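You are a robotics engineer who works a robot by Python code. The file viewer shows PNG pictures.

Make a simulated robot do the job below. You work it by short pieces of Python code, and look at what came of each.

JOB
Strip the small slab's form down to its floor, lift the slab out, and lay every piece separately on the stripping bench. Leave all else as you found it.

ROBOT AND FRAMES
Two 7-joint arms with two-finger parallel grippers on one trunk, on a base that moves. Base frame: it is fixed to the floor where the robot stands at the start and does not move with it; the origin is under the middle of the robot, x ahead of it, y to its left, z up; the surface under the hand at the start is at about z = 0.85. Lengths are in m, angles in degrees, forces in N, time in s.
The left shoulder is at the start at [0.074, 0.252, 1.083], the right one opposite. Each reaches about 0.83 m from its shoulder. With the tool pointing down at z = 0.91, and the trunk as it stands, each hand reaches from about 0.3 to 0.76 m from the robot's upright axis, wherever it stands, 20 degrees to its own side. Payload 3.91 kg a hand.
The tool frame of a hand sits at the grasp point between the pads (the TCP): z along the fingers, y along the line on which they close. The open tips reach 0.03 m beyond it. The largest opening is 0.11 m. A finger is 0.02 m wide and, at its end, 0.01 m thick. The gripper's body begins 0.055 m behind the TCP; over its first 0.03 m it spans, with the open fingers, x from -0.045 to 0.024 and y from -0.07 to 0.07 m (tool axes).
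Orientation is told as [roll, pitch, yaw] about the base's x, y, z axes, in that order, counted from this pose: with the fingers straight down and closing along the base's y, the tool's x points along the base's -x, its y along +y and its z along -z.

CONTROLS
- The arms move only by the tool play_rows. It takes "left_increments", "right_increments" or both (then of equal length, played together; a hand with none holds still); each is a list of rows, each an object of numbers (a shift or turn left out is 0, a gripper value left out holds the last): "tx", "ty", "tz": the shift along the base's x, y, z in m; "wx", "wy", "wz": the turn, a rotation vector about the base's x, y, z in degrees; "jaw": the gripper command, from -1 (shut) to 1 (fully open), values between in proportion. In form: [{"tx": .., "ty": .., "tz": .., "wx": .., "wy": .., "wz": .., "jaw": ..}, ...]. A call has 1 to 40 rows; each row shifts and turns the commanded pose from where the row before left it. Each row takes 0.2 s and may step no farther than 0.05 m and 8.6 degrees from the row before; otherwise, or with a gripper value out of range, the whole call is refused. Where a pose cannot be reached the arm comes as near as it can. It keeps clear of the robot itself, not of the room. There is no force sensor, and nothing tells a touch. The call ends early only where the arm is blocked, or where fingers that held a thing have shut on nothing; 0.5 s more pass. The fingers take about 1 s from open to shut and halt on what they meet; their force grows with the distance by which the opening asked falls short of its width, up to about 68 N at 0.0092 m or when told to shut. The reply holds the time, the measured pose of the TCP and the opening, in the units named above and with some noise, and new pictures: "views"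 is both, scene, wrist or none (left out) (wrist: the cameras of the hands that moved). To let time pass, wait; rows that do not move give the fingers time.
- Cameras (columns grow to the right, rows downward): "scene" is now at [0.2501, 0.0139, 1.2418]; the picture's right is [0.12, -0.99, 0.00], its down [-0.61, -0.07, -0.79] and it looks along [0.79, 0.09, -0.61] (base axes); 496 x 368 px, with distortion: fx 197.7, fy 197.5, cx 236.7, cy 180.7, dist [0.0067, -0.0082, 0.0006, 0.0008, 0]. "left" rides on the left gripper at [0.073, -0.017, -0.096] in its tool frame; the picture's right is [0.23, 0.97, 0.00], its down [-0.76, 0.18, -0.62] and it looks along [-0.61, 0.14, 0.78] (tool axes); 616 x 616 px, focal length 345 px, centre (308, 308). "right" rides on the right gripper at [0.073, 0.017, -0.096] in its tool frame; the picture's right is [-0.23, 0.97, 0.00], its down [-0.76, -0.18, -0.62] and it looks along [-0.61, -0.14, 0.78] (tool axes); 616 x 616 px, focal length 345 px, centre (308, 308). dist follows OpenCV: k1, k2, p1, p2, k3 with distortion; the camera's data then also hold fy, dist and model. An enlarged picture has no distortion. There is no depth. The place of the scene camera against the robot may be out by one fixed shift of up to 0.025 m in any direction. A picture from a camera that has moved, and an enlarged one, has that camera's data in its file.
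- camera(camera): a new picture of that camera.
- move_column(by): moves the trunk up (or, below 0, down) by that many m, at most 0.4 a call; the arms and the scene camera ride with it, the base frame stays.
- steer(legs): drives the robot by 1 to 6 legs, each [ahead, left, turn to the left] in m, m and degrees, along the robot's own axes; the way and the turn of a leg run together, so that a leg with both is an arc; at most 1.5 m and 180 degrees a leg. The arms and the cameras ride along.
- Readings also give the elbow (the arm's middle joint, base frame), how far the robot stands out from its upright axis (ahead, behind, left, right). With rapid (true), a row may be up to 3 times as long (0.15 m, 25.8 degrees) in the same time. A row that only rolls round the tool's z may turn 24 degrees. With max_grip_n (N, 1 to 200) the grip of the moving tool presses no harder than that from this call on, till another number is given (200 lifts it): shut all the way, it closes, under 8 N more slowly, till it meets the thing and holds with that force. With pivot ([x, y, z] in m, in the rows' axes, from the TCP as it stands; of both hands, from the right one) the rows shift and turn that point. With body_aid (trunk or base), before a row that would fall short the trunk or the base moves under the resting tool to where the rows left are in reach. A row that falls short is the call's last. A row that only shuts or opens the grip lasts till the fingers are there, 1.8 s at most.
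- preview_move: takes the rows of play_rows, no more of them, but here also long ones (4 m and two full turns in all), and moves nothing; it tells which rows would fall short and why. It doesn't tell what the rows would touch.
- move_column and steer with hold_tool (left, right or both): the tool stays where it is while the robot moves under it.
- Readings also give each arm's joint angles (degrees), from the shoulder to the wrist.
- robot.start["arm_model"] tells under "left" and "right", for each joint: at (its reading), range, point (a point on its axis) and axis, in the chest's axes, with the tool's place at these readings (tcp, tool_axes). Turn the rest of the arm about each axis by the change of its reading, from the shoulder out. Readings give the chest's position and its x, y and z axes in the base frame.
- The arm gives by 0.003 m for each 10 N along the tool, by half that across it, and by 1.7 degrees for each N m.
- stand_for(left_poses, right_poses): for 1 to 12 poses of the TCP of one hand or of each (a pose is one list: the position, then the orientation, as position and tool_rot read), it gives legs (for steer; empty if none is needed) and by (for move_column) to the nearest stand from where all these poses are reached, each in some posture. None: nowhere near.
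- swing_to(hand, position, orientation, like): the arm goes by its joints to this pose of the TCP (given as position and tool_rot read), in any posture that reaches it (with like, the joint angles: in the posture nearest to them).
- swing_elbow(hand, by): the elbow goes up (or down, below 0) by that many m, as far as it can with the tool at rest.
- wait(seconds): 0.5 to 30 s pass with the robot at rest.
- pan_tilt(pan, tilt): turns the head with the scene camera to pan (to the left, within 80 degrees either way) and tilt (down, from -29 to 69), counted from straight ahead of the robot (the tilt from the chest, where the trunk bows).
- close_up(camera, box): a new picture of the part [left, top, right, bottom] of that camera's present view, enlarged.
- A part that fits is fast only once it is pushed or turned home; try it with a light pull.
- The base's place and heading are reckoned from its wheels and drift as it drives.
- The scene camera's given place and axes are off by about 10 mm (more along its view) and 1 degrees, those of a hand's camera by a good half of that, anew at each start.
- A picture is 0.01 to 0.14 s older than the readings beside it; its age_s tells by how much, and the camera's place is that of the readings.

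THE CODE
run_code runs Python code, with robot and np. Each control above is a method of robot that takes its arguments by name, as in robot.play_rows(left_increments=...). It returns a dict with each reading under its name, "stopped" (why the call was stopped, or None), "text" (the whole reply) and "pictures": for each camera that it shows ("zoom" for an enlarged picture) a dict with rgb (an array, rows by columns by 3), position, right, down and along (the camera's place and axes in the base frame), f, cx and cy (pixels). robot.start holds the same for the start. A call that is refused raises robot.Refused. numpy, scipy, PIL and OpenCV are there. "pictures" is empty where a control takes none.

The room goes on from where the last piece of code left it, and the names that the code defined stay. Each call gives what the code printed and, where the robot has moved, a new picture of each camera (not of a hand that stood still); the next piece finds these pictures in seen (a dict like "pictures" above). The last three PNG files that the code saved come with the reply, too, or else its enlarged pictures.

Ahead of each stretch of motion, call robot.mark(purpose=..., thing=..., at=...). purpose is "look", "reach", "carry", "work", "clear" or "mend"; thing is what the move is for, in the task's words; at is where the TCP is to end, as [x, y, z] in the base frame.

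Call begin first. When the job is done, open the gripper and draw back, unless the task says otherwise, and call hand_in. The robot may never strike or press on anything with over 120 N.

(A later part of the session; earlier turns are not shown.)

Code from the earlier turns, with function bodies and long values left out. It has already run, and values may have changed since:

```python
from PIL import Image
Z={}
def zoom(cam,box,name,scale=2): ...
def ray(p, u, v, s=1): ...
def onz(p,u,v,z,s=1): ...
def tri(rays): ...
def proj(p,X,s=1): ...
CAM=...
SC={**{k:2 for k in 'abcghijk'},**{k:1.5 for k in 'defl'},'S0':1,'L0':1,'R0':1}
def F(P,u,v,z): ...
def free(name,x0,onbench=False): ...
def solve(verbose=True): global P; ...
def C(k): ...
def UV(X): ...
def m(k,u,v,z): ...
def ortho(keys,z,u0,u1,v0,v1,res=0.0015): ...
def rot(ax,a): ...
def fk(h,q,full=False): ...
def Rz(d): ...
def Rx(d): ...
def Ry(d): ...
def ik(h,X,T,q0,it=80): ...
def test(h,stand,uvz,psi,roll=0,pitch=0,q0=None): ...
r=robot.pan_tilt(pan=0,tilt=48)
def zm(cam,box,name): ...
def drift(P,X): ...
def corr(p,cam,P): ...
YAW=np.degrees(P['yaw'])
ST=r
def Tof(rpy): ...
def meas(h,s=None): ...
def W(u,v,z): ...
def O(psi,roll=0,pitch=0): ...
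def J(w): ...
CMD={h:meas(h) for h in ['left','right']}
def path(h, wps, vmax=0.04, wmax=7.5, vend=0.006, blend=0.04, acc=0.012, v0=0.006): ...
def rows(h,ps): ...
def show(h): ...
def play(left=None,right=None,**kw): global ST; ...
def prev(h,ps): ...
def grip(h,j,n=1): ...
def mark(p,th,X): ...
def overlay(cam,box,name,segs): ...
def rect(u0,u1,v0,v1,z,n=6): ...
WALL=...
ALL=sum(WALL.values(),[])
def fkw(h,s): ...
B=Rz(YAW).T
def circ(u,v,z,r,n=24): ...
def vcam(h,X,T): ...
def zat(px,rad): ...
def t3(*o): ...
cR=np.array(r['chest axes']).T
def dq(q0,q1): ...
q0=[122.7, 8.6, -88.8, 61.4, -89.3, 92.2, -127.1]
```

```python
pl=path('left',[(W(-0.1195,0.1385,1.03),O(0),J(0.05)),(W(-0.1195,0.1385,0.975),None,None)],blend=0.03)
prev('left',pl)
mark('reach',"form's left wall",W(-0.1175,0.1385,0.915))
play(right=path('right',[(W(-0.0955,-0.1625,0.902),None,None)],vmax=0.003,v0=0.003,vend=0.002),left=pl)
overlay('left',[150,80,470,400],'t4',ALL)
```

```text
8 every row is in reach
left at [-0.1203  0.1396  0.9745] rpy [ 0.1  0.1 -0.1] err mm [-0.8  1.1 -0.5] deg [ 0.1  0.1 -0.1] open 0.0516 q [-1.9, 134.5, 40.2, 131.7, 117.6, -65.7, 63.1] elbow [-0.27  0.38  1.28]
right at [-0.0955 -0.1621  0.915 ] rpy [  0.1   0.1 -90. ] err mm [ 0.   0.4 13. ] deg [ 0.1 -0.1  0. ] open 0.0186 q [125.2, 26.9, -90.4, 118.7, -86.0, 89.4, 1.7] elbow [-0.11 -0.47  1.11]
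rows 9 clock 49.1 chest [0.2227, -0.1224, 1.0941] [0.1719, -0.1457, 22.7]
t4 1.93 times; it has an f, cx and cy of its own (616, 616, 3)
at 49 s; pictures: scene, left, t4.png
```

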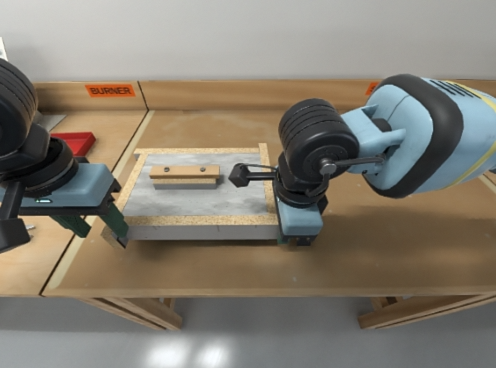

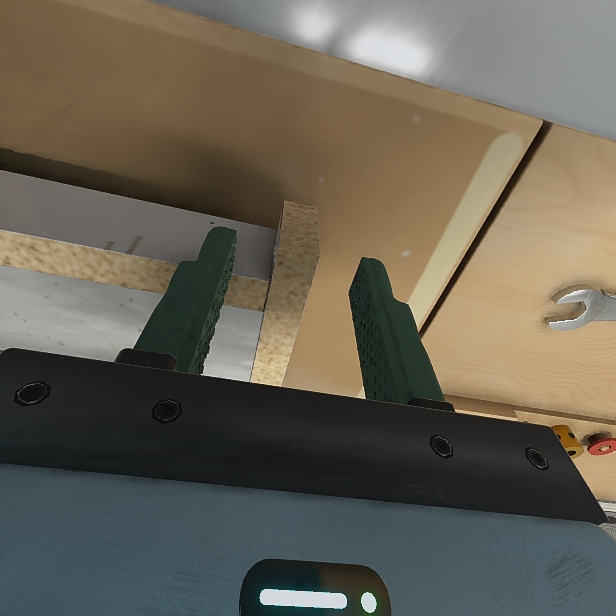

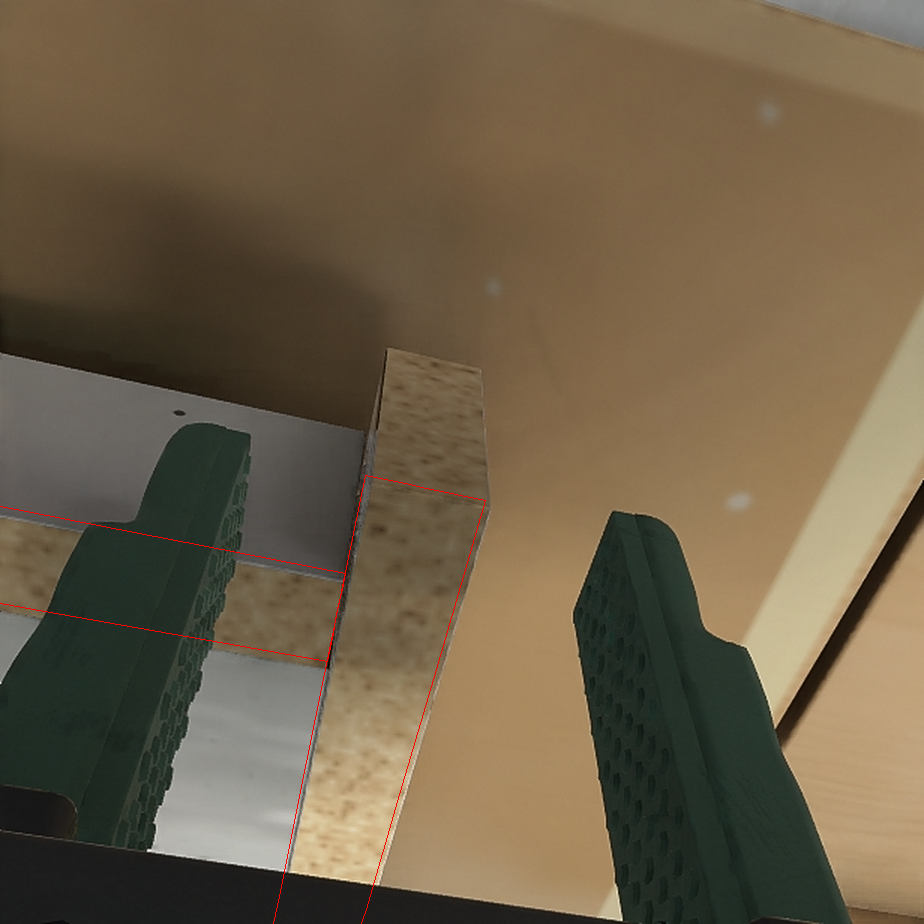

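```python
pr_=path('right',[(W(-0.0955,-0.1625,0.915),None,None)],vmax=0.006)
pr_+=[(pr_[-1][0],pr_[-1][1],J(0.05))]*2
play(left=path('left',[(W(-0.1168,0.139,0.915),None,None)],vmax=0.025)+[(W(-0.1168,0.139,0.915),O(0),-1)],right=pr_)
mark('work',"form's left wall",W(-0.1168,0.165,0.915))
v0=UV(ST['left_position'])[1]
play(left=path('left',[(W(-0.1168,v0+0.013,0.915),None,None)],vmax=0.0025,v0=0.002,vend=0.002))
zm('scene',[60,130,260,280],'u1');
```

```text
left at [-0.1162  0.1391  0.912 ] rpy [ 0.1  0.1 -0.1] err mm [ 0.6  0.1 -3. ] deg [ 0.1  0.1 -0.1] open 0.0183 q [-11.8, 134.4, 39.4, 133.2, 106.2, -60.7, 69.0] elbow [-0.24  0.38  1.25]
right at [-0.0959 -0.1618  0.9169] rpy [  0.1   0.1 -90. ] err mm [-0.4  0.7  1.9] deg [ 0.1 -0.1  0. ] open 0.0495 q [125.3, 26.9, -90.2, 118.9, -85.8, 89.6, 1.9] elbow [-0.11 -0.47  1.11]
rows 6 clock 51.2 chest [0.2233, -0.122, 1.0934] [0.1719, -0.1457, 22.7]
left at [-0.1162  0.1393  0.912 ] rpy [ 0.   0.1 -0.2] err mm [  0.6 -12.8  -3. ] deg [ 0.   0.1 -0.2] open 0.0183 q [-11.5, 133.6, 38.7, 133.3, 106.0, -60.6, 68.2] elbow [-0.24  0.38  1.24]
rows 6 clock 52.6 chest [0.225, -0.1254, 1.0932] [0.172, -0.146, 22.7]
u1 2.45 times; it has an f, cx and cy of its own (369, 496, 3)
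at 53 s; pictures: scene, right, left, u1.png
```

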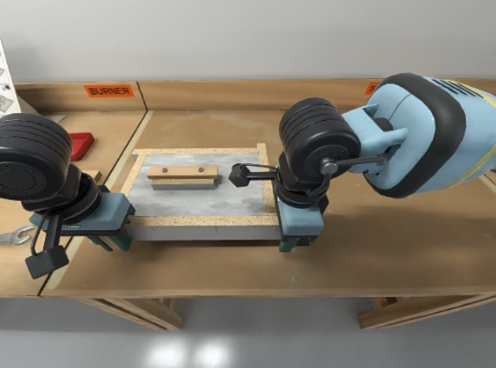

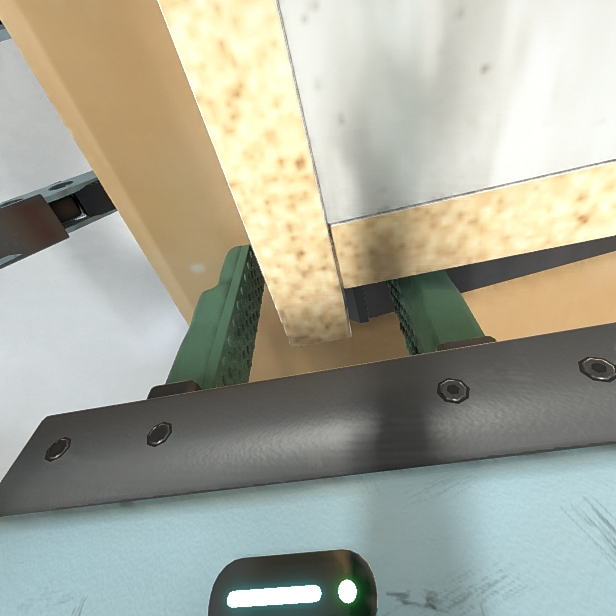

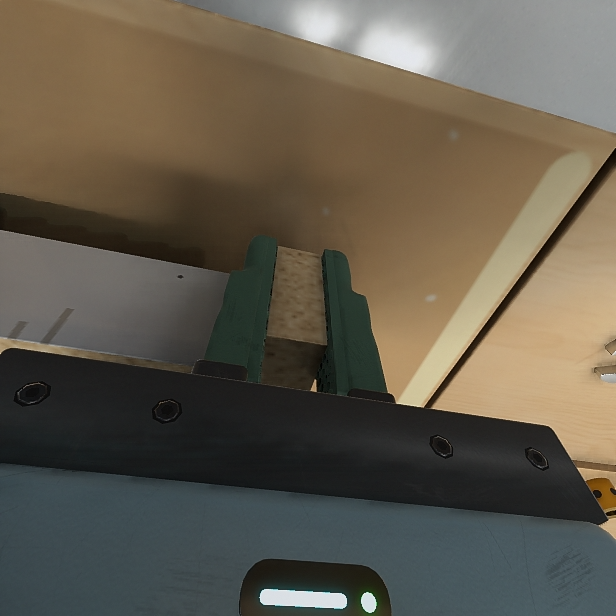

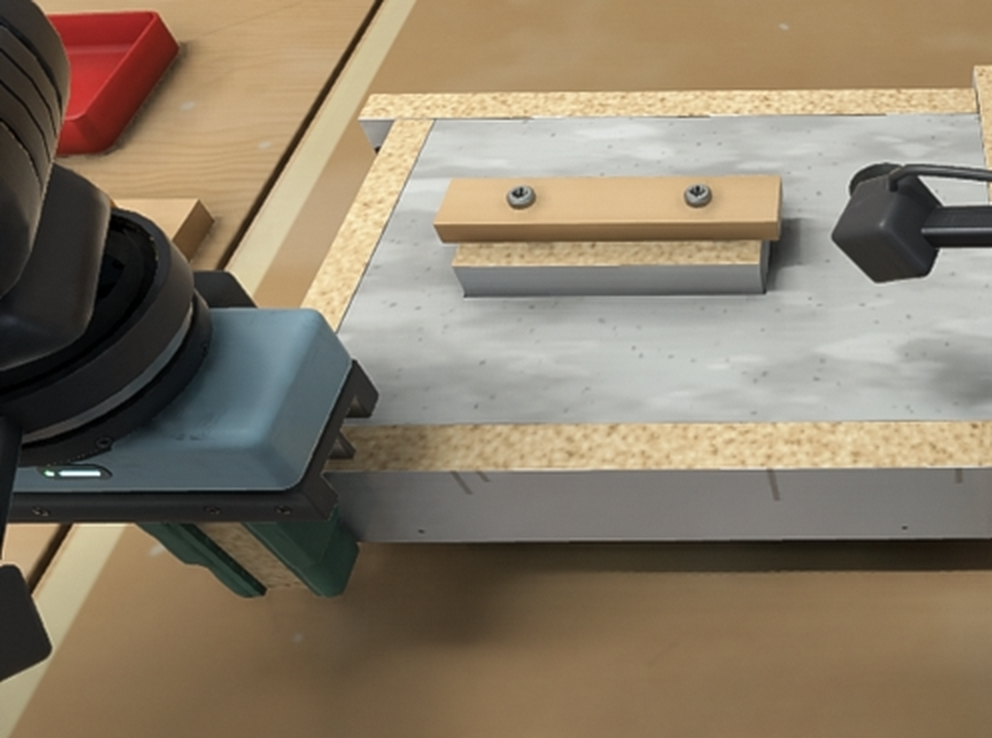

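```python
q1=ST['left_joint angles']
play(left=path('left',[(W(-0.1165,v0+0.017,0.913),None,None)],vmax=0.0015,v0=0.0015,vend=0.0015))
q0=[-11.8, 134.4, 39.4, 133.2, 106.2, -60.7, 69.0]
for q in [q1,ST['left_joint angles']]: print((B@cR@(fk('left',q)[0]-fk('left',q0)[0])*1000).round(1))
zm('scene',[60,130,260,280],'u1');
```

```text
left at [-0.1152  0.1559  0.9123] rpy [0.1 0.3 0. ] err mm [ 1.3 -0.2 -0.7] deg [0.1 0.3 0. ] open 0.0183 q [-10.9, 131.4, 37.4, 133.1, 105.4, -61.7, 66.3] elbow [-0.25  0.4   1.24]
rows 3 clock 54.2 chest [0.2227, -0.1225, 1.0929] [0.1719, -0.1457, 22.7]
[-0.3  3.8 -1.2]
[ 0.4 16.6 -2.7]
u1 2.45 times; it has an f, cx and cy of its own (369, 496, 3)
at 54 s; pictures: scene, left, u1.png
```

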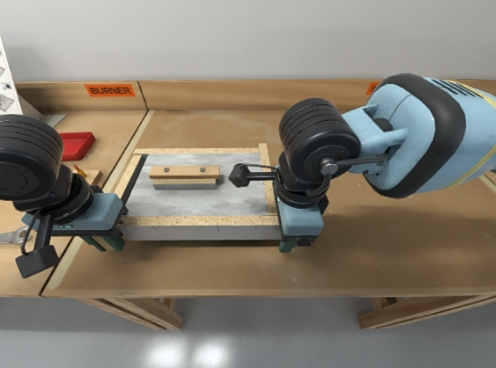

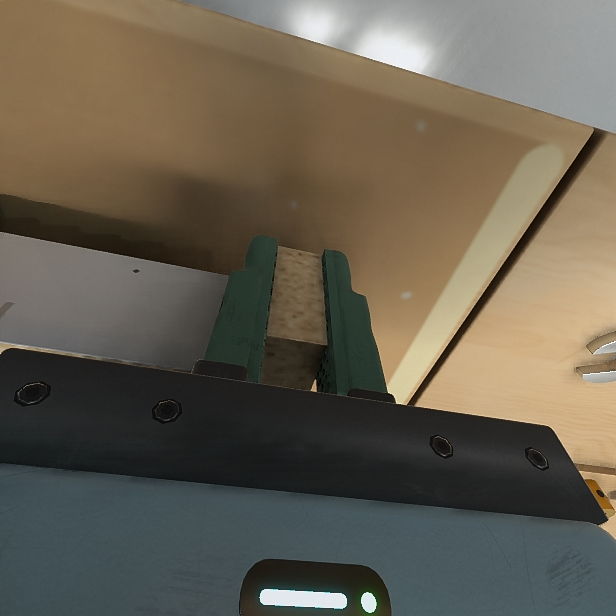

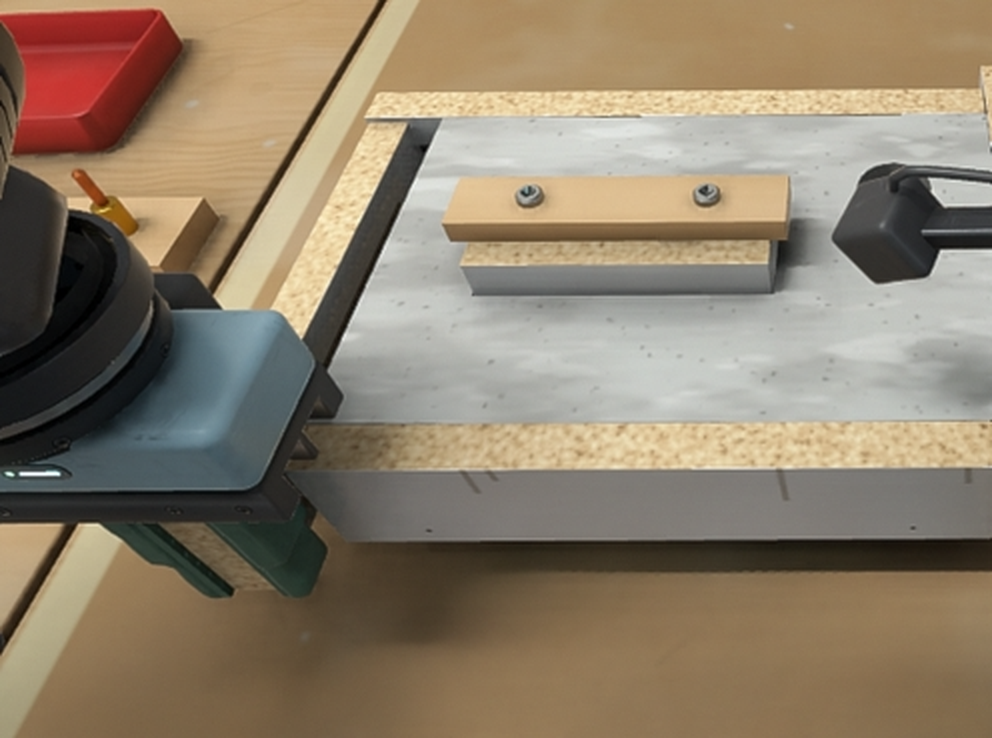

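```python
mark('carry',"form's left wall",W(-0.144,0.187,0.889))
pl=path('left',[(W(-0.14,0.185,0.91),O(0,-24,1.5),None),(W(-0.144,0.187,0.889),O(0,-35,2.2),None)],vmax=0.025,wmax=6,vend=0.005,blend=0.02)
prev('left',pl)
play(left=pl)
zm('left',[150,130,450,430],'u2');
```

```text
8 every row is in reach
left at [-0.1434  0.1881  0.8872] rpy [-34.9   2.3  -0.1] err mm [ 0.6  1.1 -1.8] deg [ 0.1  0.1 -0.1] open 0.0183 q [-10.2, 96.3, 30.6, 130.8, 116.9, -57.9, 34.0] elbow [-0.37  0.49  1.1 ]
rows 8 clock 56.5 chest [0.2224, -0.1223, 1.0929] [0.1719, -0.1457, 22.7]
u2 2.05 times; it has an f, cx and cy of its own (616, 616, 3)
at 56 s; pictures: scene, left, u2.png
```

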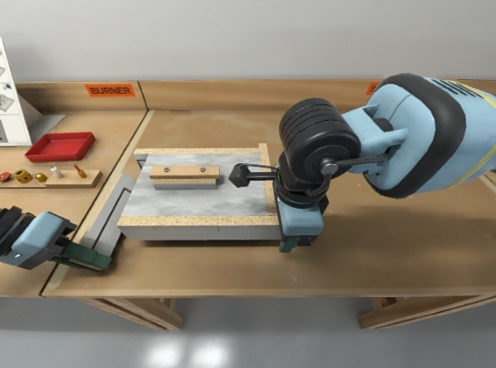

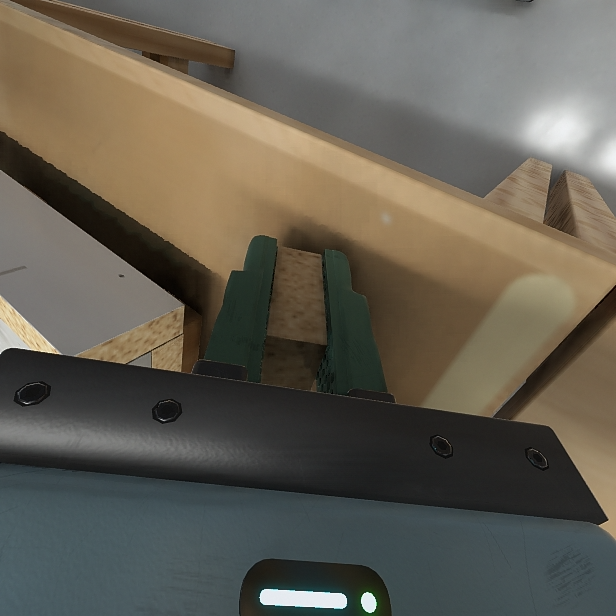

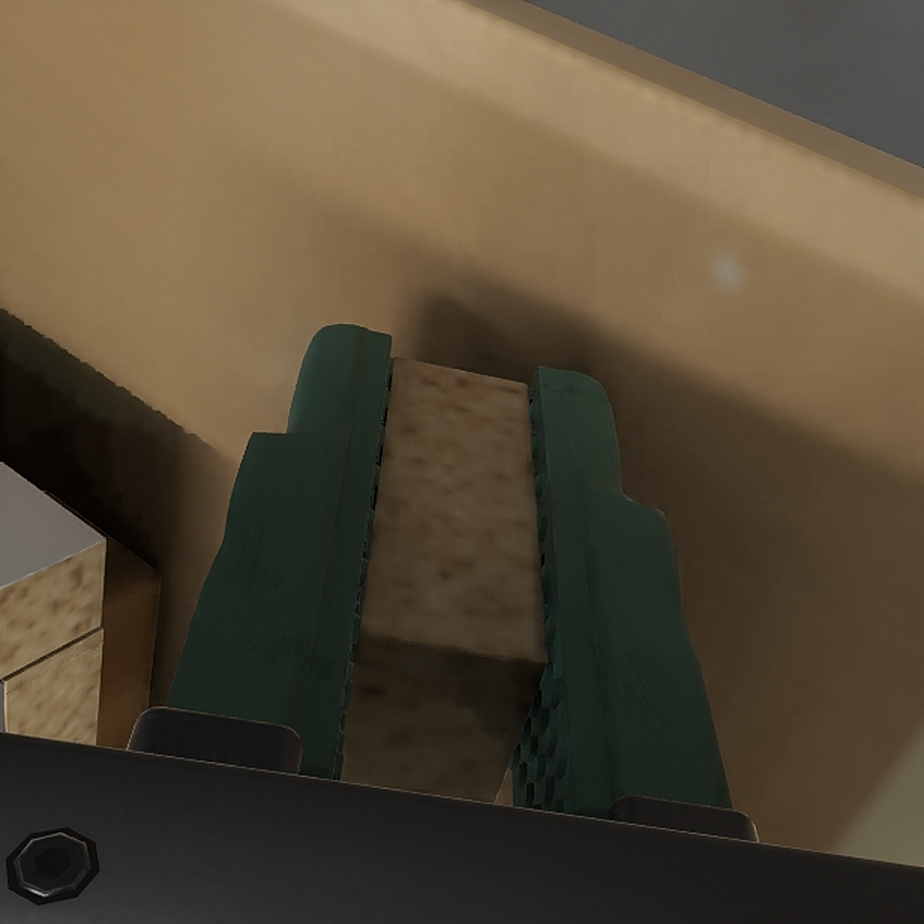

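```python
def letdown(h,out):
    X0,T=CMD[h];n=T[:,1]*np.sign(T[2,1]);o=Rz(YAW)@np.array([*out,0.])
    ps=[(X0,T,J(0.025))]
    for w,s,z in [(0.033,0.004,0),(0.043,0.012,0),(0.053,0.023,0),(0.06,0.036,0),(0.06,0.049,0),(0.06,0.060,0),(0.06,0.068,0.004),(0.06,0.072,0.018),(0.06,0.072,0.04)]:
        ps.append((X0+s*o+(w-0.020)/2*n+[0,0,z],T,J(w)))
    return ps
pl=letdown('left',(0,1))
prev('left',pl)
mark('clear',"form's left wall",pl[-1][0])
play(left=pl)
zm('scene',[30,140,210,290],'u1')
pl=path('left',[(W(-0.09,0.22,1.01),O(-20,-15),None),(W(0.0945,0.149,1.01),O(-90),J(0.05)),(W(0.0945,0.149,0.975),None,None)],blend=0.04)
rr=prev('left',pl);print(rr)
```

```text
10 every row is in reach
left at [-0.1431  0.2433  0.9399] rpy [-34.8   1.9   0. ] err mm [ 0.4  0.7 -0.6] deg [ 0.2 -0.3  0. ] open 0.0597 q [-1.2, 84.9, 37.5, 125.7, 119.8, -79.2, 32.4] elbow [-0.41  0.49  1.06]
rows 10 clock 59.2 chest [0.2226, -0.1224, 1.0929] [0.1719, -0.1457, 22.7]
u1 2.44 times; it has an f, cx and cy of its own (369, 496, 3)
18 every row is in reach
{'stopped': None, 'text': 'every row is in reach', 'every row is in reach': '', 'pictures': {}}
at 59 s; pictures: scene, left, u1.png
```

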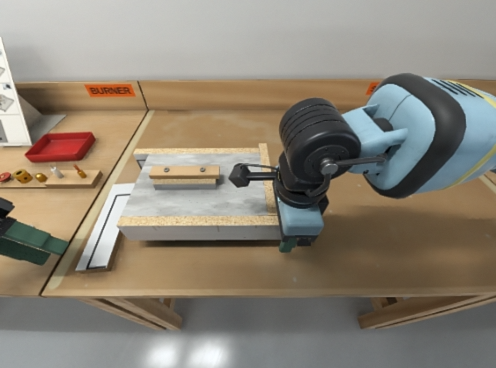

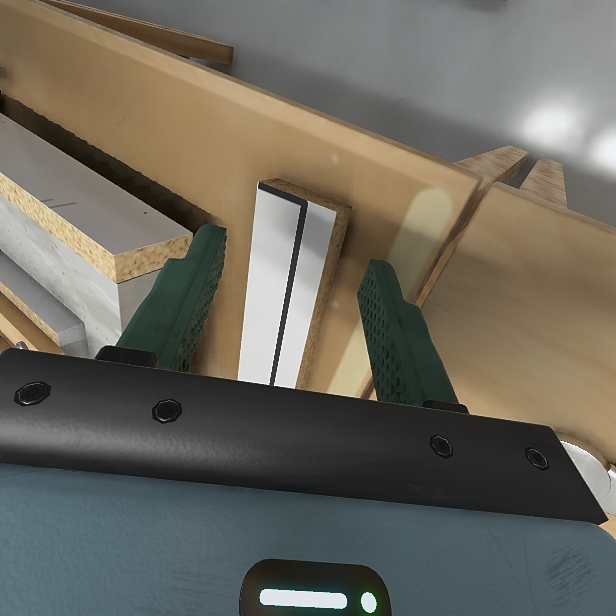

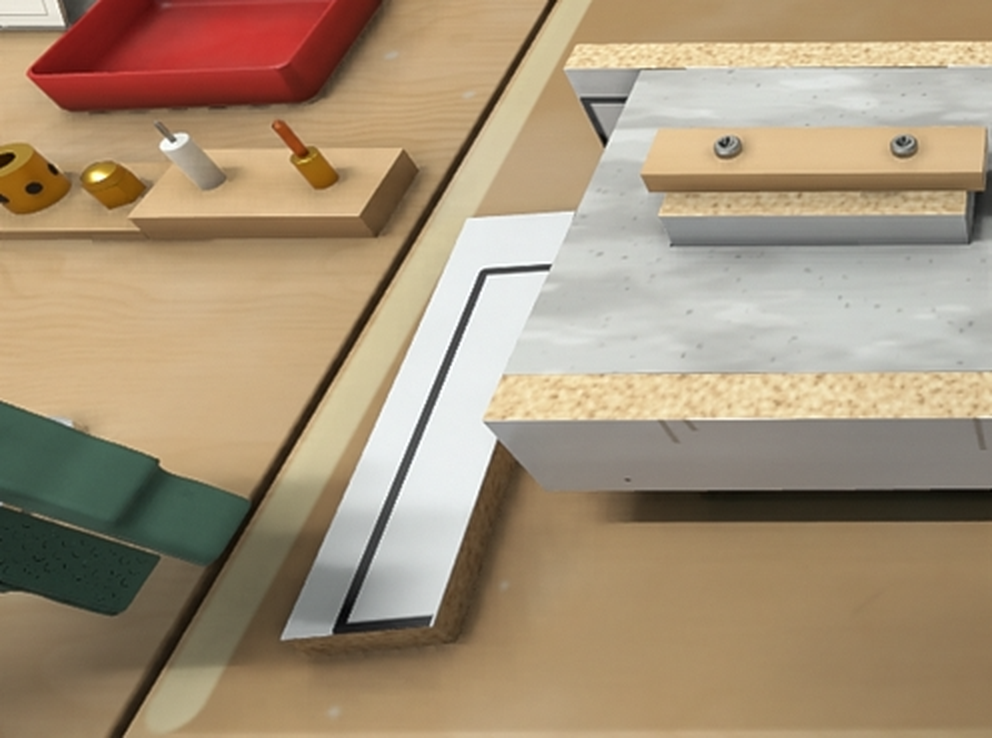

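```python
print([m('u1',*p,0.869) for p in [(281,640),(432,626),(468,218)]])
mark('work',"form's near wall",W(-0.113,-0.1625,0.915))
play(right=grip('right',-1))
u0=UV(ST['right_position'])[0]
play(right=path('right',[(W(u0-0.017,-0.1623,0.916),None,None)],vmax=0.003,v0=0.003,vend=0.001,acc=0.0008))
zm('scene',[95,150,335,290],'u1');
```

```text
[array([-0.1544,  0.2141,  0.869 ]), array([-0.1497,  0.1607,  0.869 ]), array([0.0506, 0.2316, 0.869 ])]
right at [-0.0957 -0.1628  0.9167] rpy [  0.1   0.1 -90.1] err mm [-0.2 -0.3  1.7] deg [ 0.1 -0.1 -0.1] open 0.0188 q [125.3, 27.0, -90.3, 118.9, -85.8, 89.6, 1.9] elbow [-0.11 -0.47  1.11]
rows 1 clock 59.9 chest [0.2226, -0.1224, 1.0929] [0.1719, -0.1457, 22.7]
right at [-0.0959 -0.1628  0.9167] rpy [  0.    0.2 -90.2] err mm [16.8 -0.5  0.7] deg [ 0.2 -0.  -0.2] open 0.0188 q [125.3, 27.0, -89.9, 119.9, -85.9, 89.8, 3.0] elbow [-0.11 -0.47  1.11]
rows 8 clock 61.7 chest [0.2279, -0.1216, 1.0931] [0.1721, -0.1456, 22.7]
u1 2.07 times; it has an f, cx and cy of its own (369, 496, 3)
at 62 s; pictures: scene, right, left, u1.png
```

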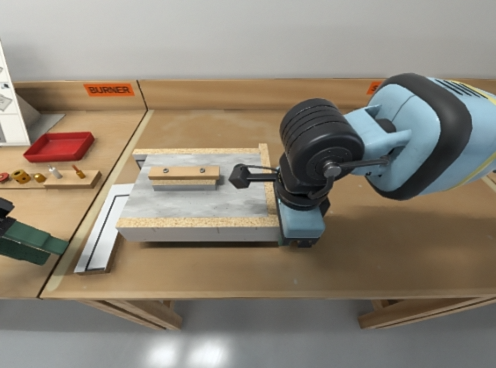

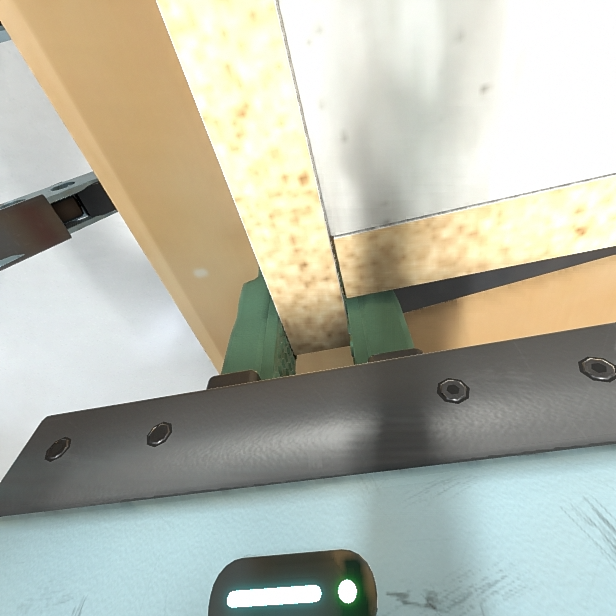

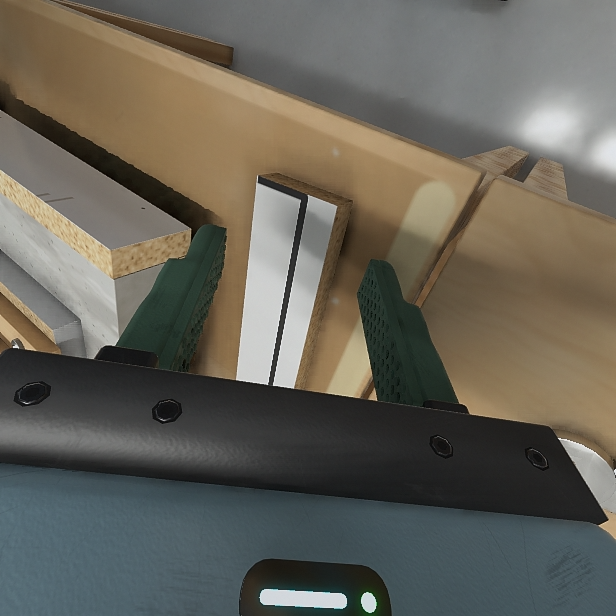

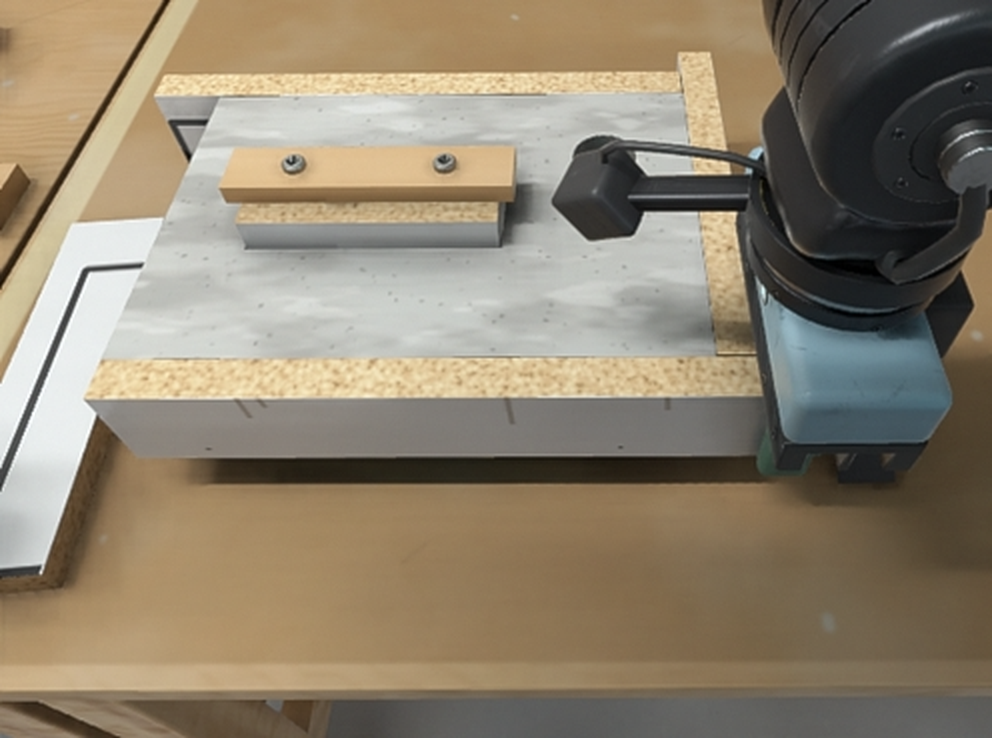

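```python
qg=[125.3, 27.0, -90.3, 118.9, -85.8, 89.6, 1.9]
print(dq(qg,ST['right_joint angles']))
play(right=path('right',[(W(u0-0.020,-0.1625,0.916),None,None)],vmax=0.0006,v0=0.0006,vend=0.0006))
print(dq(qg,ST['right_joint angles']))
```

```text
[-4.6  0.6  1.8]
right at [-0.1151 -0.1613  0.9168] rpy [  0.   -0.5 -90. ] err mm [0.5 1.2 0.8] deg [-0.5 -0.   0. ] open 0.0188 q [125.4, 26.8, -90.1, 122.5, -85.6, 89.9, 5.6] elbow [-0.11 -0.47  1.11]
rows 6 clock 63.0 chest [0.2238, -0.1223, 1.0933] [0.172, -0.1457, 22.7]
[-20.    0.3   0.1]
at 63 s; pictures: scene, right, left
```

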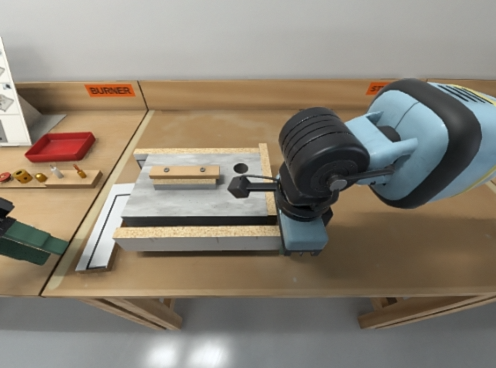

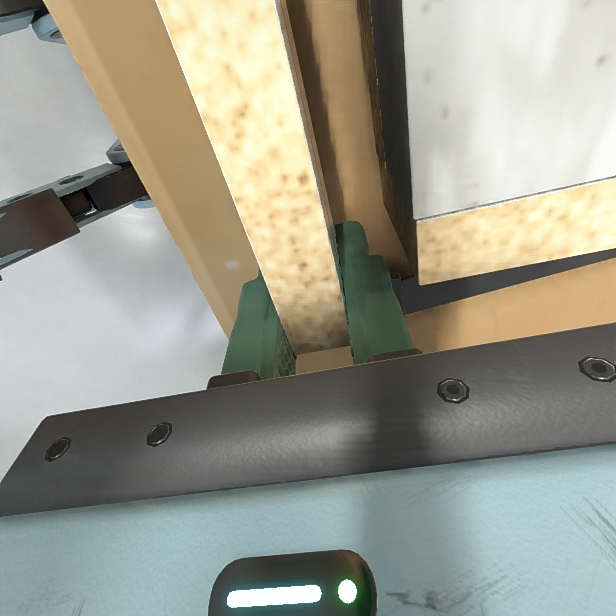

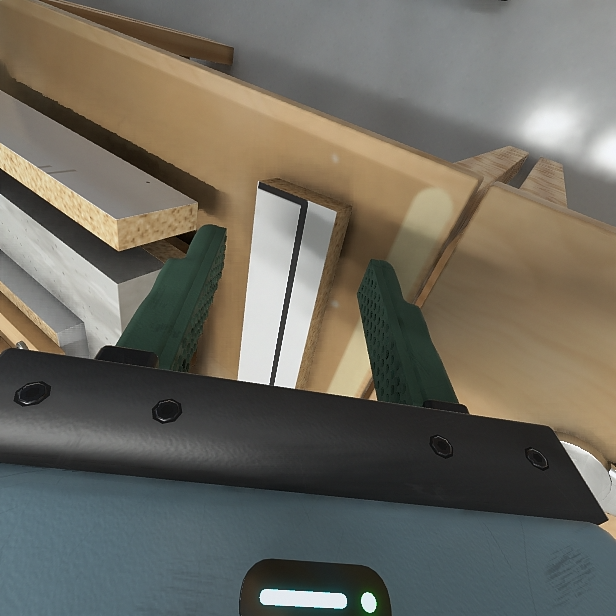

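```python
mark('carry',"form's near wall",W(0.21,-0.56,0.888))
pr_=path('right',[(W(-0.122,-0.28,0.99),None,None),(W(-0.06,-0.48,1.0),O(-90,5),None),(W(0.205,-0.56,0.96),O(-90,30),None),(W(0.21,-0.56,0.8885),O(-90,35,-0.6),None)],vmax=0.04,vend=0.004,blend=0.07)
rr=prev('right',pr_)
if 'every row' in rr['text']: play(right=pr_)
zm('scene',[280,100,460,240],'u1');
```

```text
21 every row is in reach
right at [ 0.2097 -0.5609  0.889 ] rpy [ 35.1  -0.4 -90. ] err mm [-0.3 -0.9  0.5] deg [ 0.2 -0.1  0. ] open 0.0188 q [114.1, 53.9, -85.1, 66.7, -102.8, 53.7, -74.4] elbow [-0.2  -0.6   1.06]
rows 21 clock 67.7 chest [0.2238, -0.1224, 1.0933] [0.1719, -0.1457, 22.7]
u1 2.62 times; it has an f, cx and cy of its own (369, 496, 3)
at 68 s; pictures: scene, right, u1.png
```

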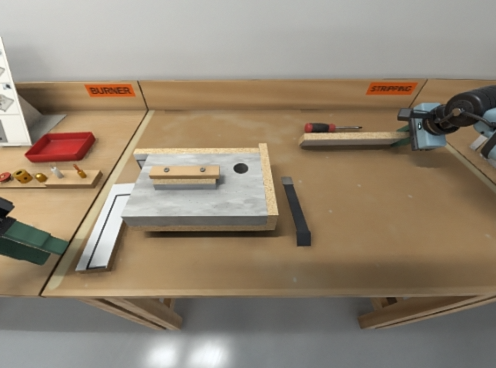

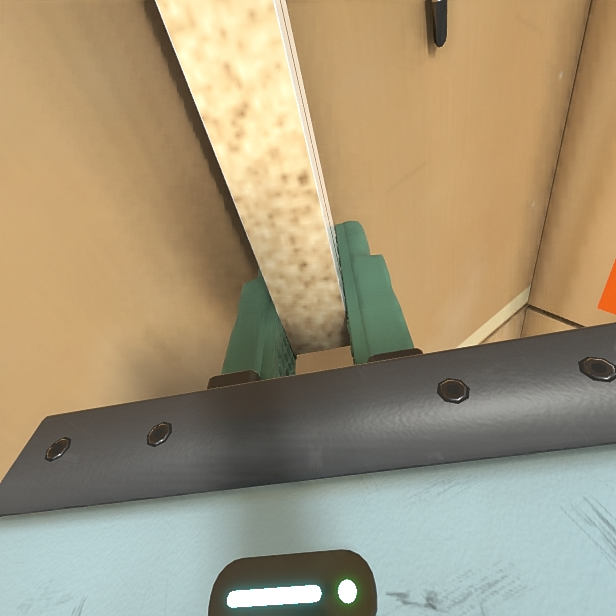

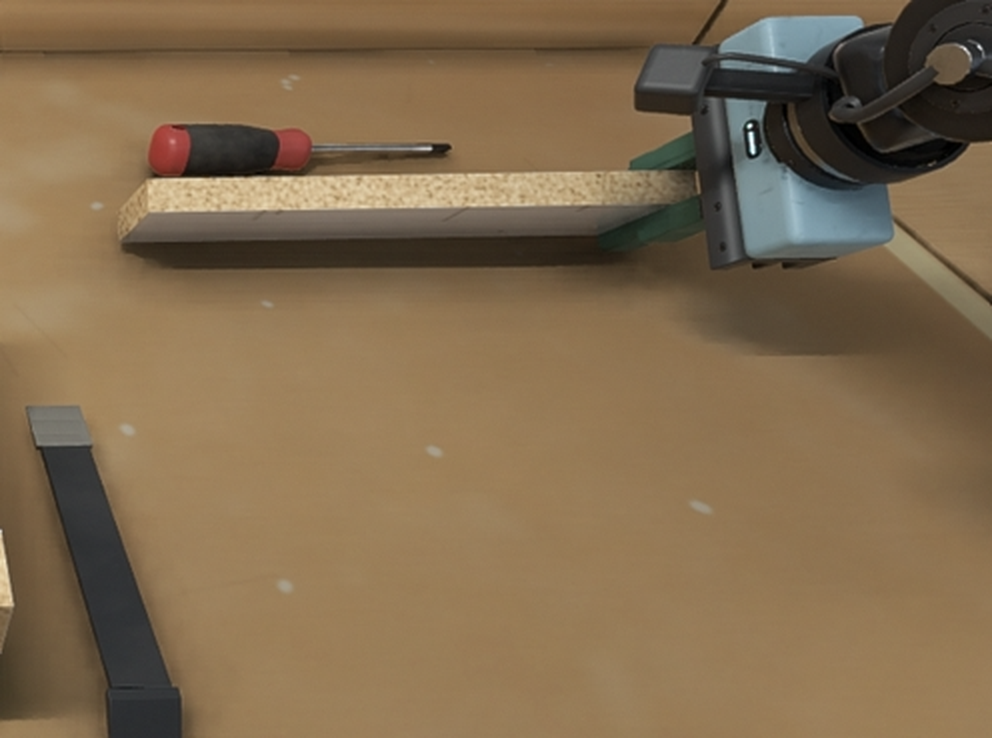

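```python
pr_=letdown('right',(-1,0))
mark('clear',"form's near wall",pr_[-1][0])
play(right=pr_)
mark('reach',"form's right wall",W(0.117,-0.1405,0.92))
pr_=path('right',[(W(0.15,-0.50,1.0),O(-85,25),None),(W(0.1185,-0.1415,1.015),O(0),J(0.05)),(W(0.1185,-0.1415,0.975),None,None)],blend=0.04,v0=0.015)
rr=prev('right',pr_)
if 'every row' in rr['text']: play(right=pr_)
overlay('right',[150,80,470,400],'t',WALL['R']+WALL['F'])
```

```text
right at [ 0.1538 -0.5604  0.9419] rpy [ 34.9  -0.6 -89.9] err mm [-0.6 -0.6  1.9] deg [-0.   0.1  0.1] open 0.0595 q [117.7, 64.2, -82.9, 84.1, -104.9, 61.6, -67.7] elbow [-0.25 -0.63  1.08]
rows 10 clock 70.1 chest [0.2236, -0.1223, 1.0933] [0.1719, -0.1457, 22.7]
18 every row is in reach
right at [ 0.1179 -0.1416  0.9766] rpy [0.  0.1 0. ] err mm [-0.6 -0.1  1.6] deg [-0.   0.1  0. ] open 0.0508 q [127.7, 7.8, -86.0, 59.3, -86.7, 97.6, -128.2] elbow [-0.09 -0.36  1.13]
rows 18 clock 74.1 chest [0.2237, -0.1223, 1.0932] [0.1719, -0.1457, 22.7]
t 1.93 times; it has an f, cx and cy of its own (616, 616, 3)
at 74 s; pictures: scene, right, t.png
```

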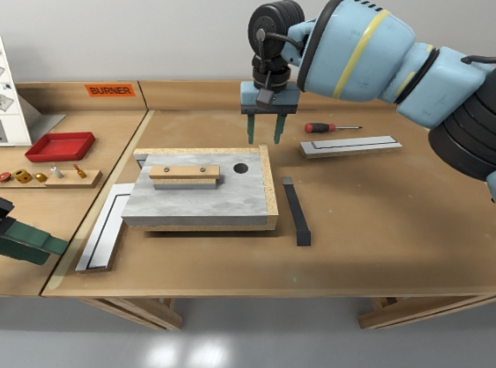

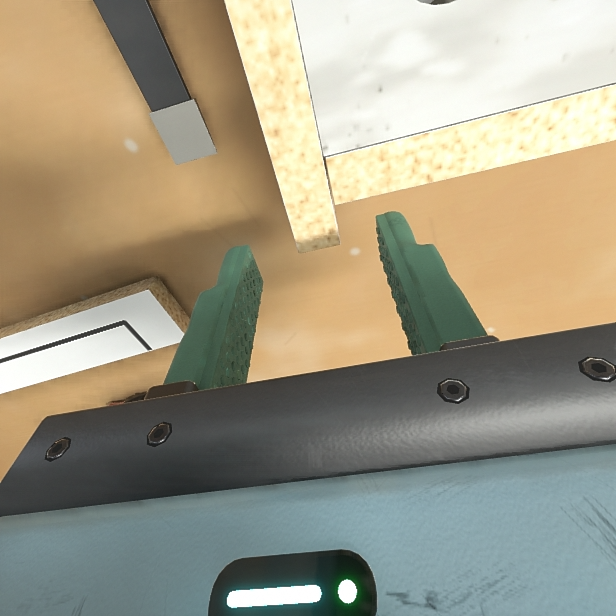

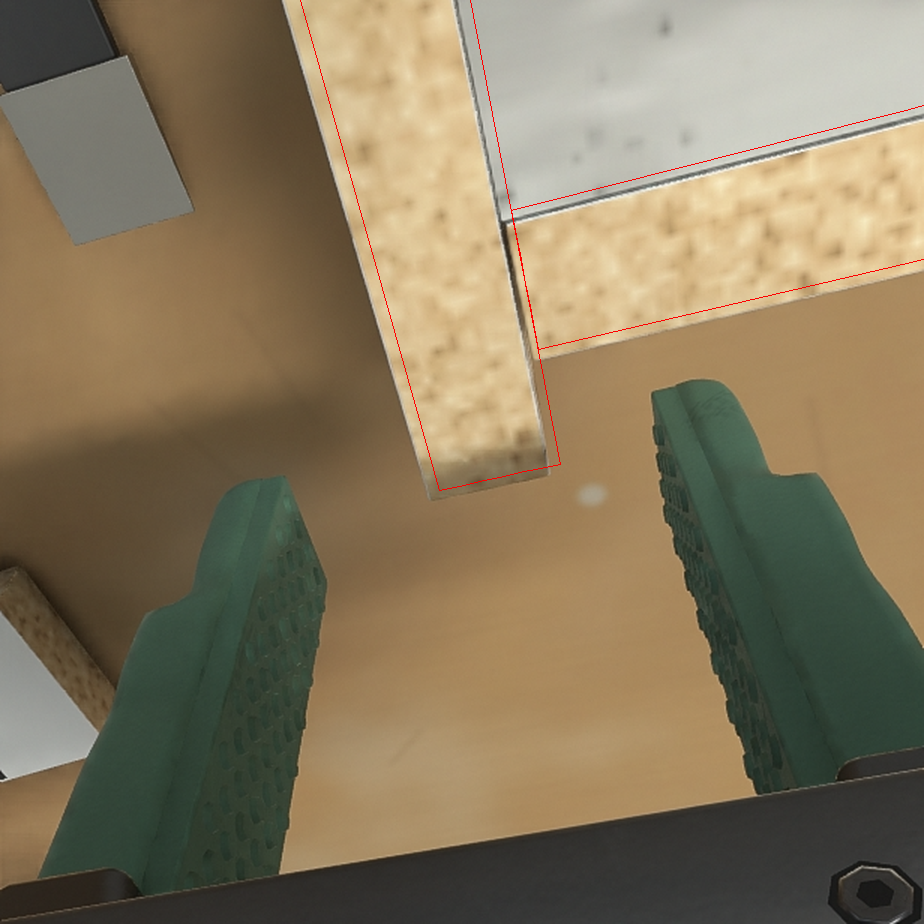

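```python
play(right=path('right',[(W(0.117,-0.141,0.917),None,None)],vmax=0.025)+[(W(0.117,-0.141,0.917),O(0),-1)])
qg=ST['right_joint angles'];g=UV(ST['right_position'])
mark('work',"form's right wall",W(g[0],g[1]-0.018,g[2]))
play(right=[(W(g[0],g[1]-d/1000,g[2]),O(0),-1) for d in [3,6.5,9.5,12,14,15.5,16.5,17.3,18]])
print(dq(qg,ST['right_joint angles']))
```

```text
right at [ 0.1161 -0.1396  0.9168] rpy [0.  0.1 0. ] err mm [-0.9  1.4 -0.2] deg [-0.   0.1  0. ] open 0.0187 q [122.5, 8.8, -88.2, 61.8, -89.6, 92.5, -127.0] elbow [-0.09 -0.37  1.09]
rows 5 clock 76.0 chest [0.2237, -0.1222, 1.0932] [0.1719, -0.1457, 22.7]
right at [ 0.1161 -0.1398  0.9168] rpy [-0.1  0.  -0.1] err mm [-0.1 17.8  0. ] deg [-0.1  0.  -0.1] open 0.0187 q [122.6, 9.7, -88.1, 63.0, -89.5, 92.4, -126.6] elbow [-0.09 -0.37  1.09]
rows 9 clock 77.9 chest [0.2228, -0.1188, 1.0924] [0.1719, -0.1456, 22.7]
[-1.2 -3.4  1.5]
at 78 s; pictures: scene, right, left
```

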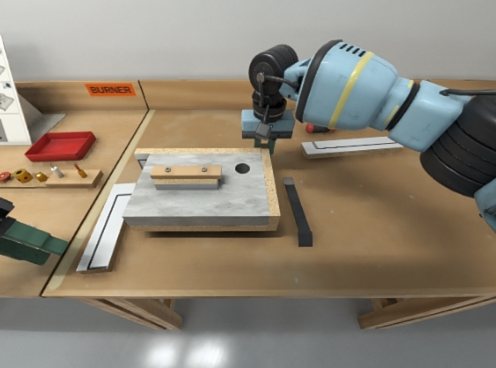

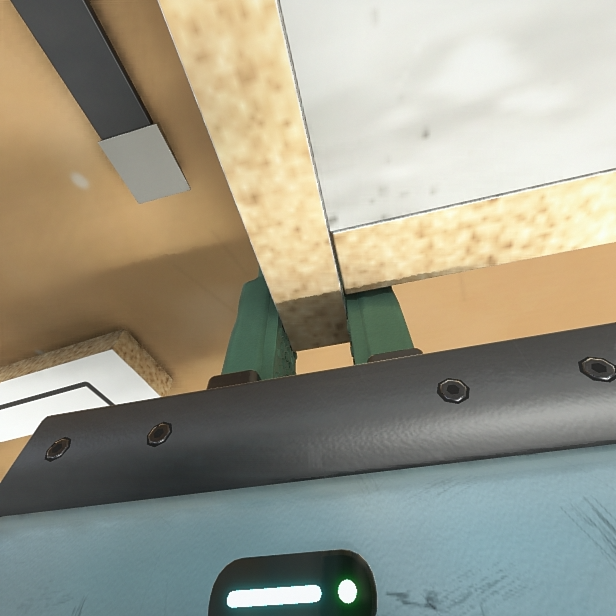

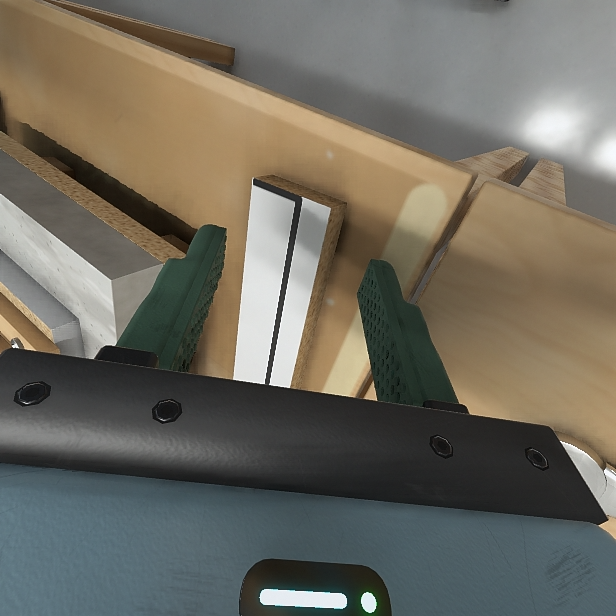

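```python
play(right=[(W(g[0],g[1]-d/1000,g[2]),O(0),-1) for d in np.linspace(18.25,20,8)])
print(dq(qg,ST['right_joint angles']))
```

```text
right at [ 0.1161 -0.1398  0.9168] rpy [-0.1  0.  -0.1] err mm [-0.1 19.8  0. ] deg [-0.1  0.  -0.1] open 0.0187 q [122.6, 9.7, -88.2, 62.9, -89.5, 92.3, -126.7] elbow [-0.09 -0.37  1.09]
rows 8 clock 79.6 chest [0.2224, -0.1186, 1.0924] [0.1719, -0.1457, 22.7]
[-0.6 -3.8  1. ]
at 80 s; pictures: scene
```

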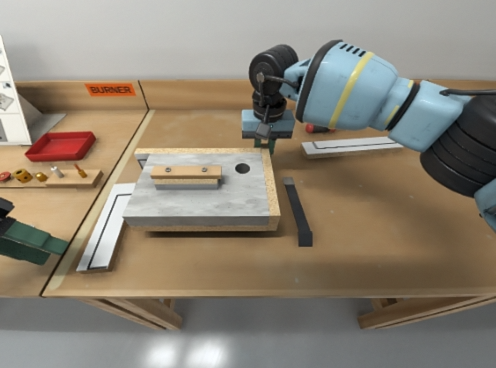

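```python
play(right=[(W(g[0],g[1]-(20-2*f)/1000,g[2]),O(-2*f,3*f),-1) for f in [0.25,0.5,0.75,1]])
print(dq(qg,ST['right_joint angles']))
```

```text
right at [ 0.116  -0.1398  0.9167] rpy [ 0.4 -0.1 -0.6] err mm [-0.2 17.9 -0.1] deg [-2.6 -0.   1.4] open 0.0187 q [122.5, 9.8, -88.0, 63.1, -89.5, 92.2, -126.2] elbow [-0.09 -0.37  1.09]
rows 4 clock 80.8 chest [0.2226, -0.1187, 1.0924] [0.1719, -0.1457, 22.7]
[-1.1 -3.2  1.1]
at 81 s; pictures: scene
```

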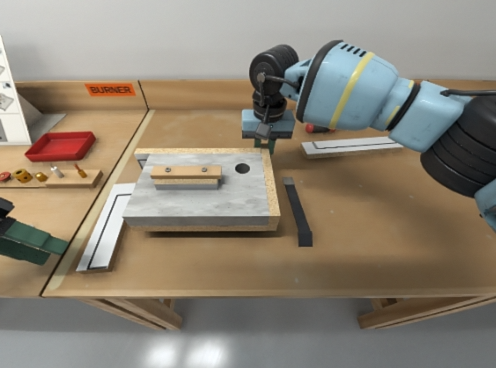

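```python
mark('clear',"form's right wall",W(0.119,-0.141,0.985))
play(right=path('right',[(W(0.117,-0.1405,0.917),O(0),None)],vmax=0.007,wmax=2,v0=0.006,vend=0.004)+[(W(0.117,-0.1405,0.917),O(0),J(0.05))])
mark('reach',"form's far wall",W(0.095,0.148,0.922))
pl=path('left',[(W(-0.10,0.22,1.01),O(-15,-18),None),(W(0.095,0.149,1.015),O(-90),J(0.05)),(W(0.095,0.149,0.978),None,None)],blend=0.04)
rr=prev('left',pl)
play(left=pl,right=path('right',[(W(0.119,-0.141,0.985),None,None)],vmax=0.025))
overlay('left',[150,80,470,400],'t5',WALL['F'])
```

```text
right at [ 0.1179 -0.141   0.9183] rpy [ 0.2 -0.1  0. ] err mm [ 0.9 -0.5  1.3] deg [ 0.2 -0.1  0. ] open 0.0505 q [122.5, 8.9, -88.0, 61.9, -89.7, 92.6, -127.1] elbow [-0.09 -0.37  1.09]
rows 4 clock 82.1 chest [0.2244, -0.1217, 1.0937] [0.1719, -0.1458, 22.7]
18 every row is in reach
left at [0.0961 0.148  0.9765] rpy [  0.    0.  -89.9] err mm [ 1.1 -1.  -1.5] deg [0.  0.  0.1] open 0.0507 q [-34.0, 145.6, 63.9, 80.5, 112.2, -83.0, -50.0] elbow [-0.15  0.32  1.19]
right at [ 0.1189 -0.1413  0.9856] rpy [ 0.2 -0.1  0. ] err mm [-0.1 -0.3  0.6] deg [ 0.2 -0.1  0. ] open 0.0505 q [128.2, 7.4, -85.2, 58.2, -86.7, 98.4, -128.8] elbow [-0.09 -0.36  1.13]
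rows 18 clock 86.0 chest [0.2243, -0.123, 1.094] [0.1719, -0.1457, 22.7]
t5 1.93 times; it has an f, cx and cy of its own (616, 616, 3)
at 86 s; pictures: scene, right, left, t5.png
```

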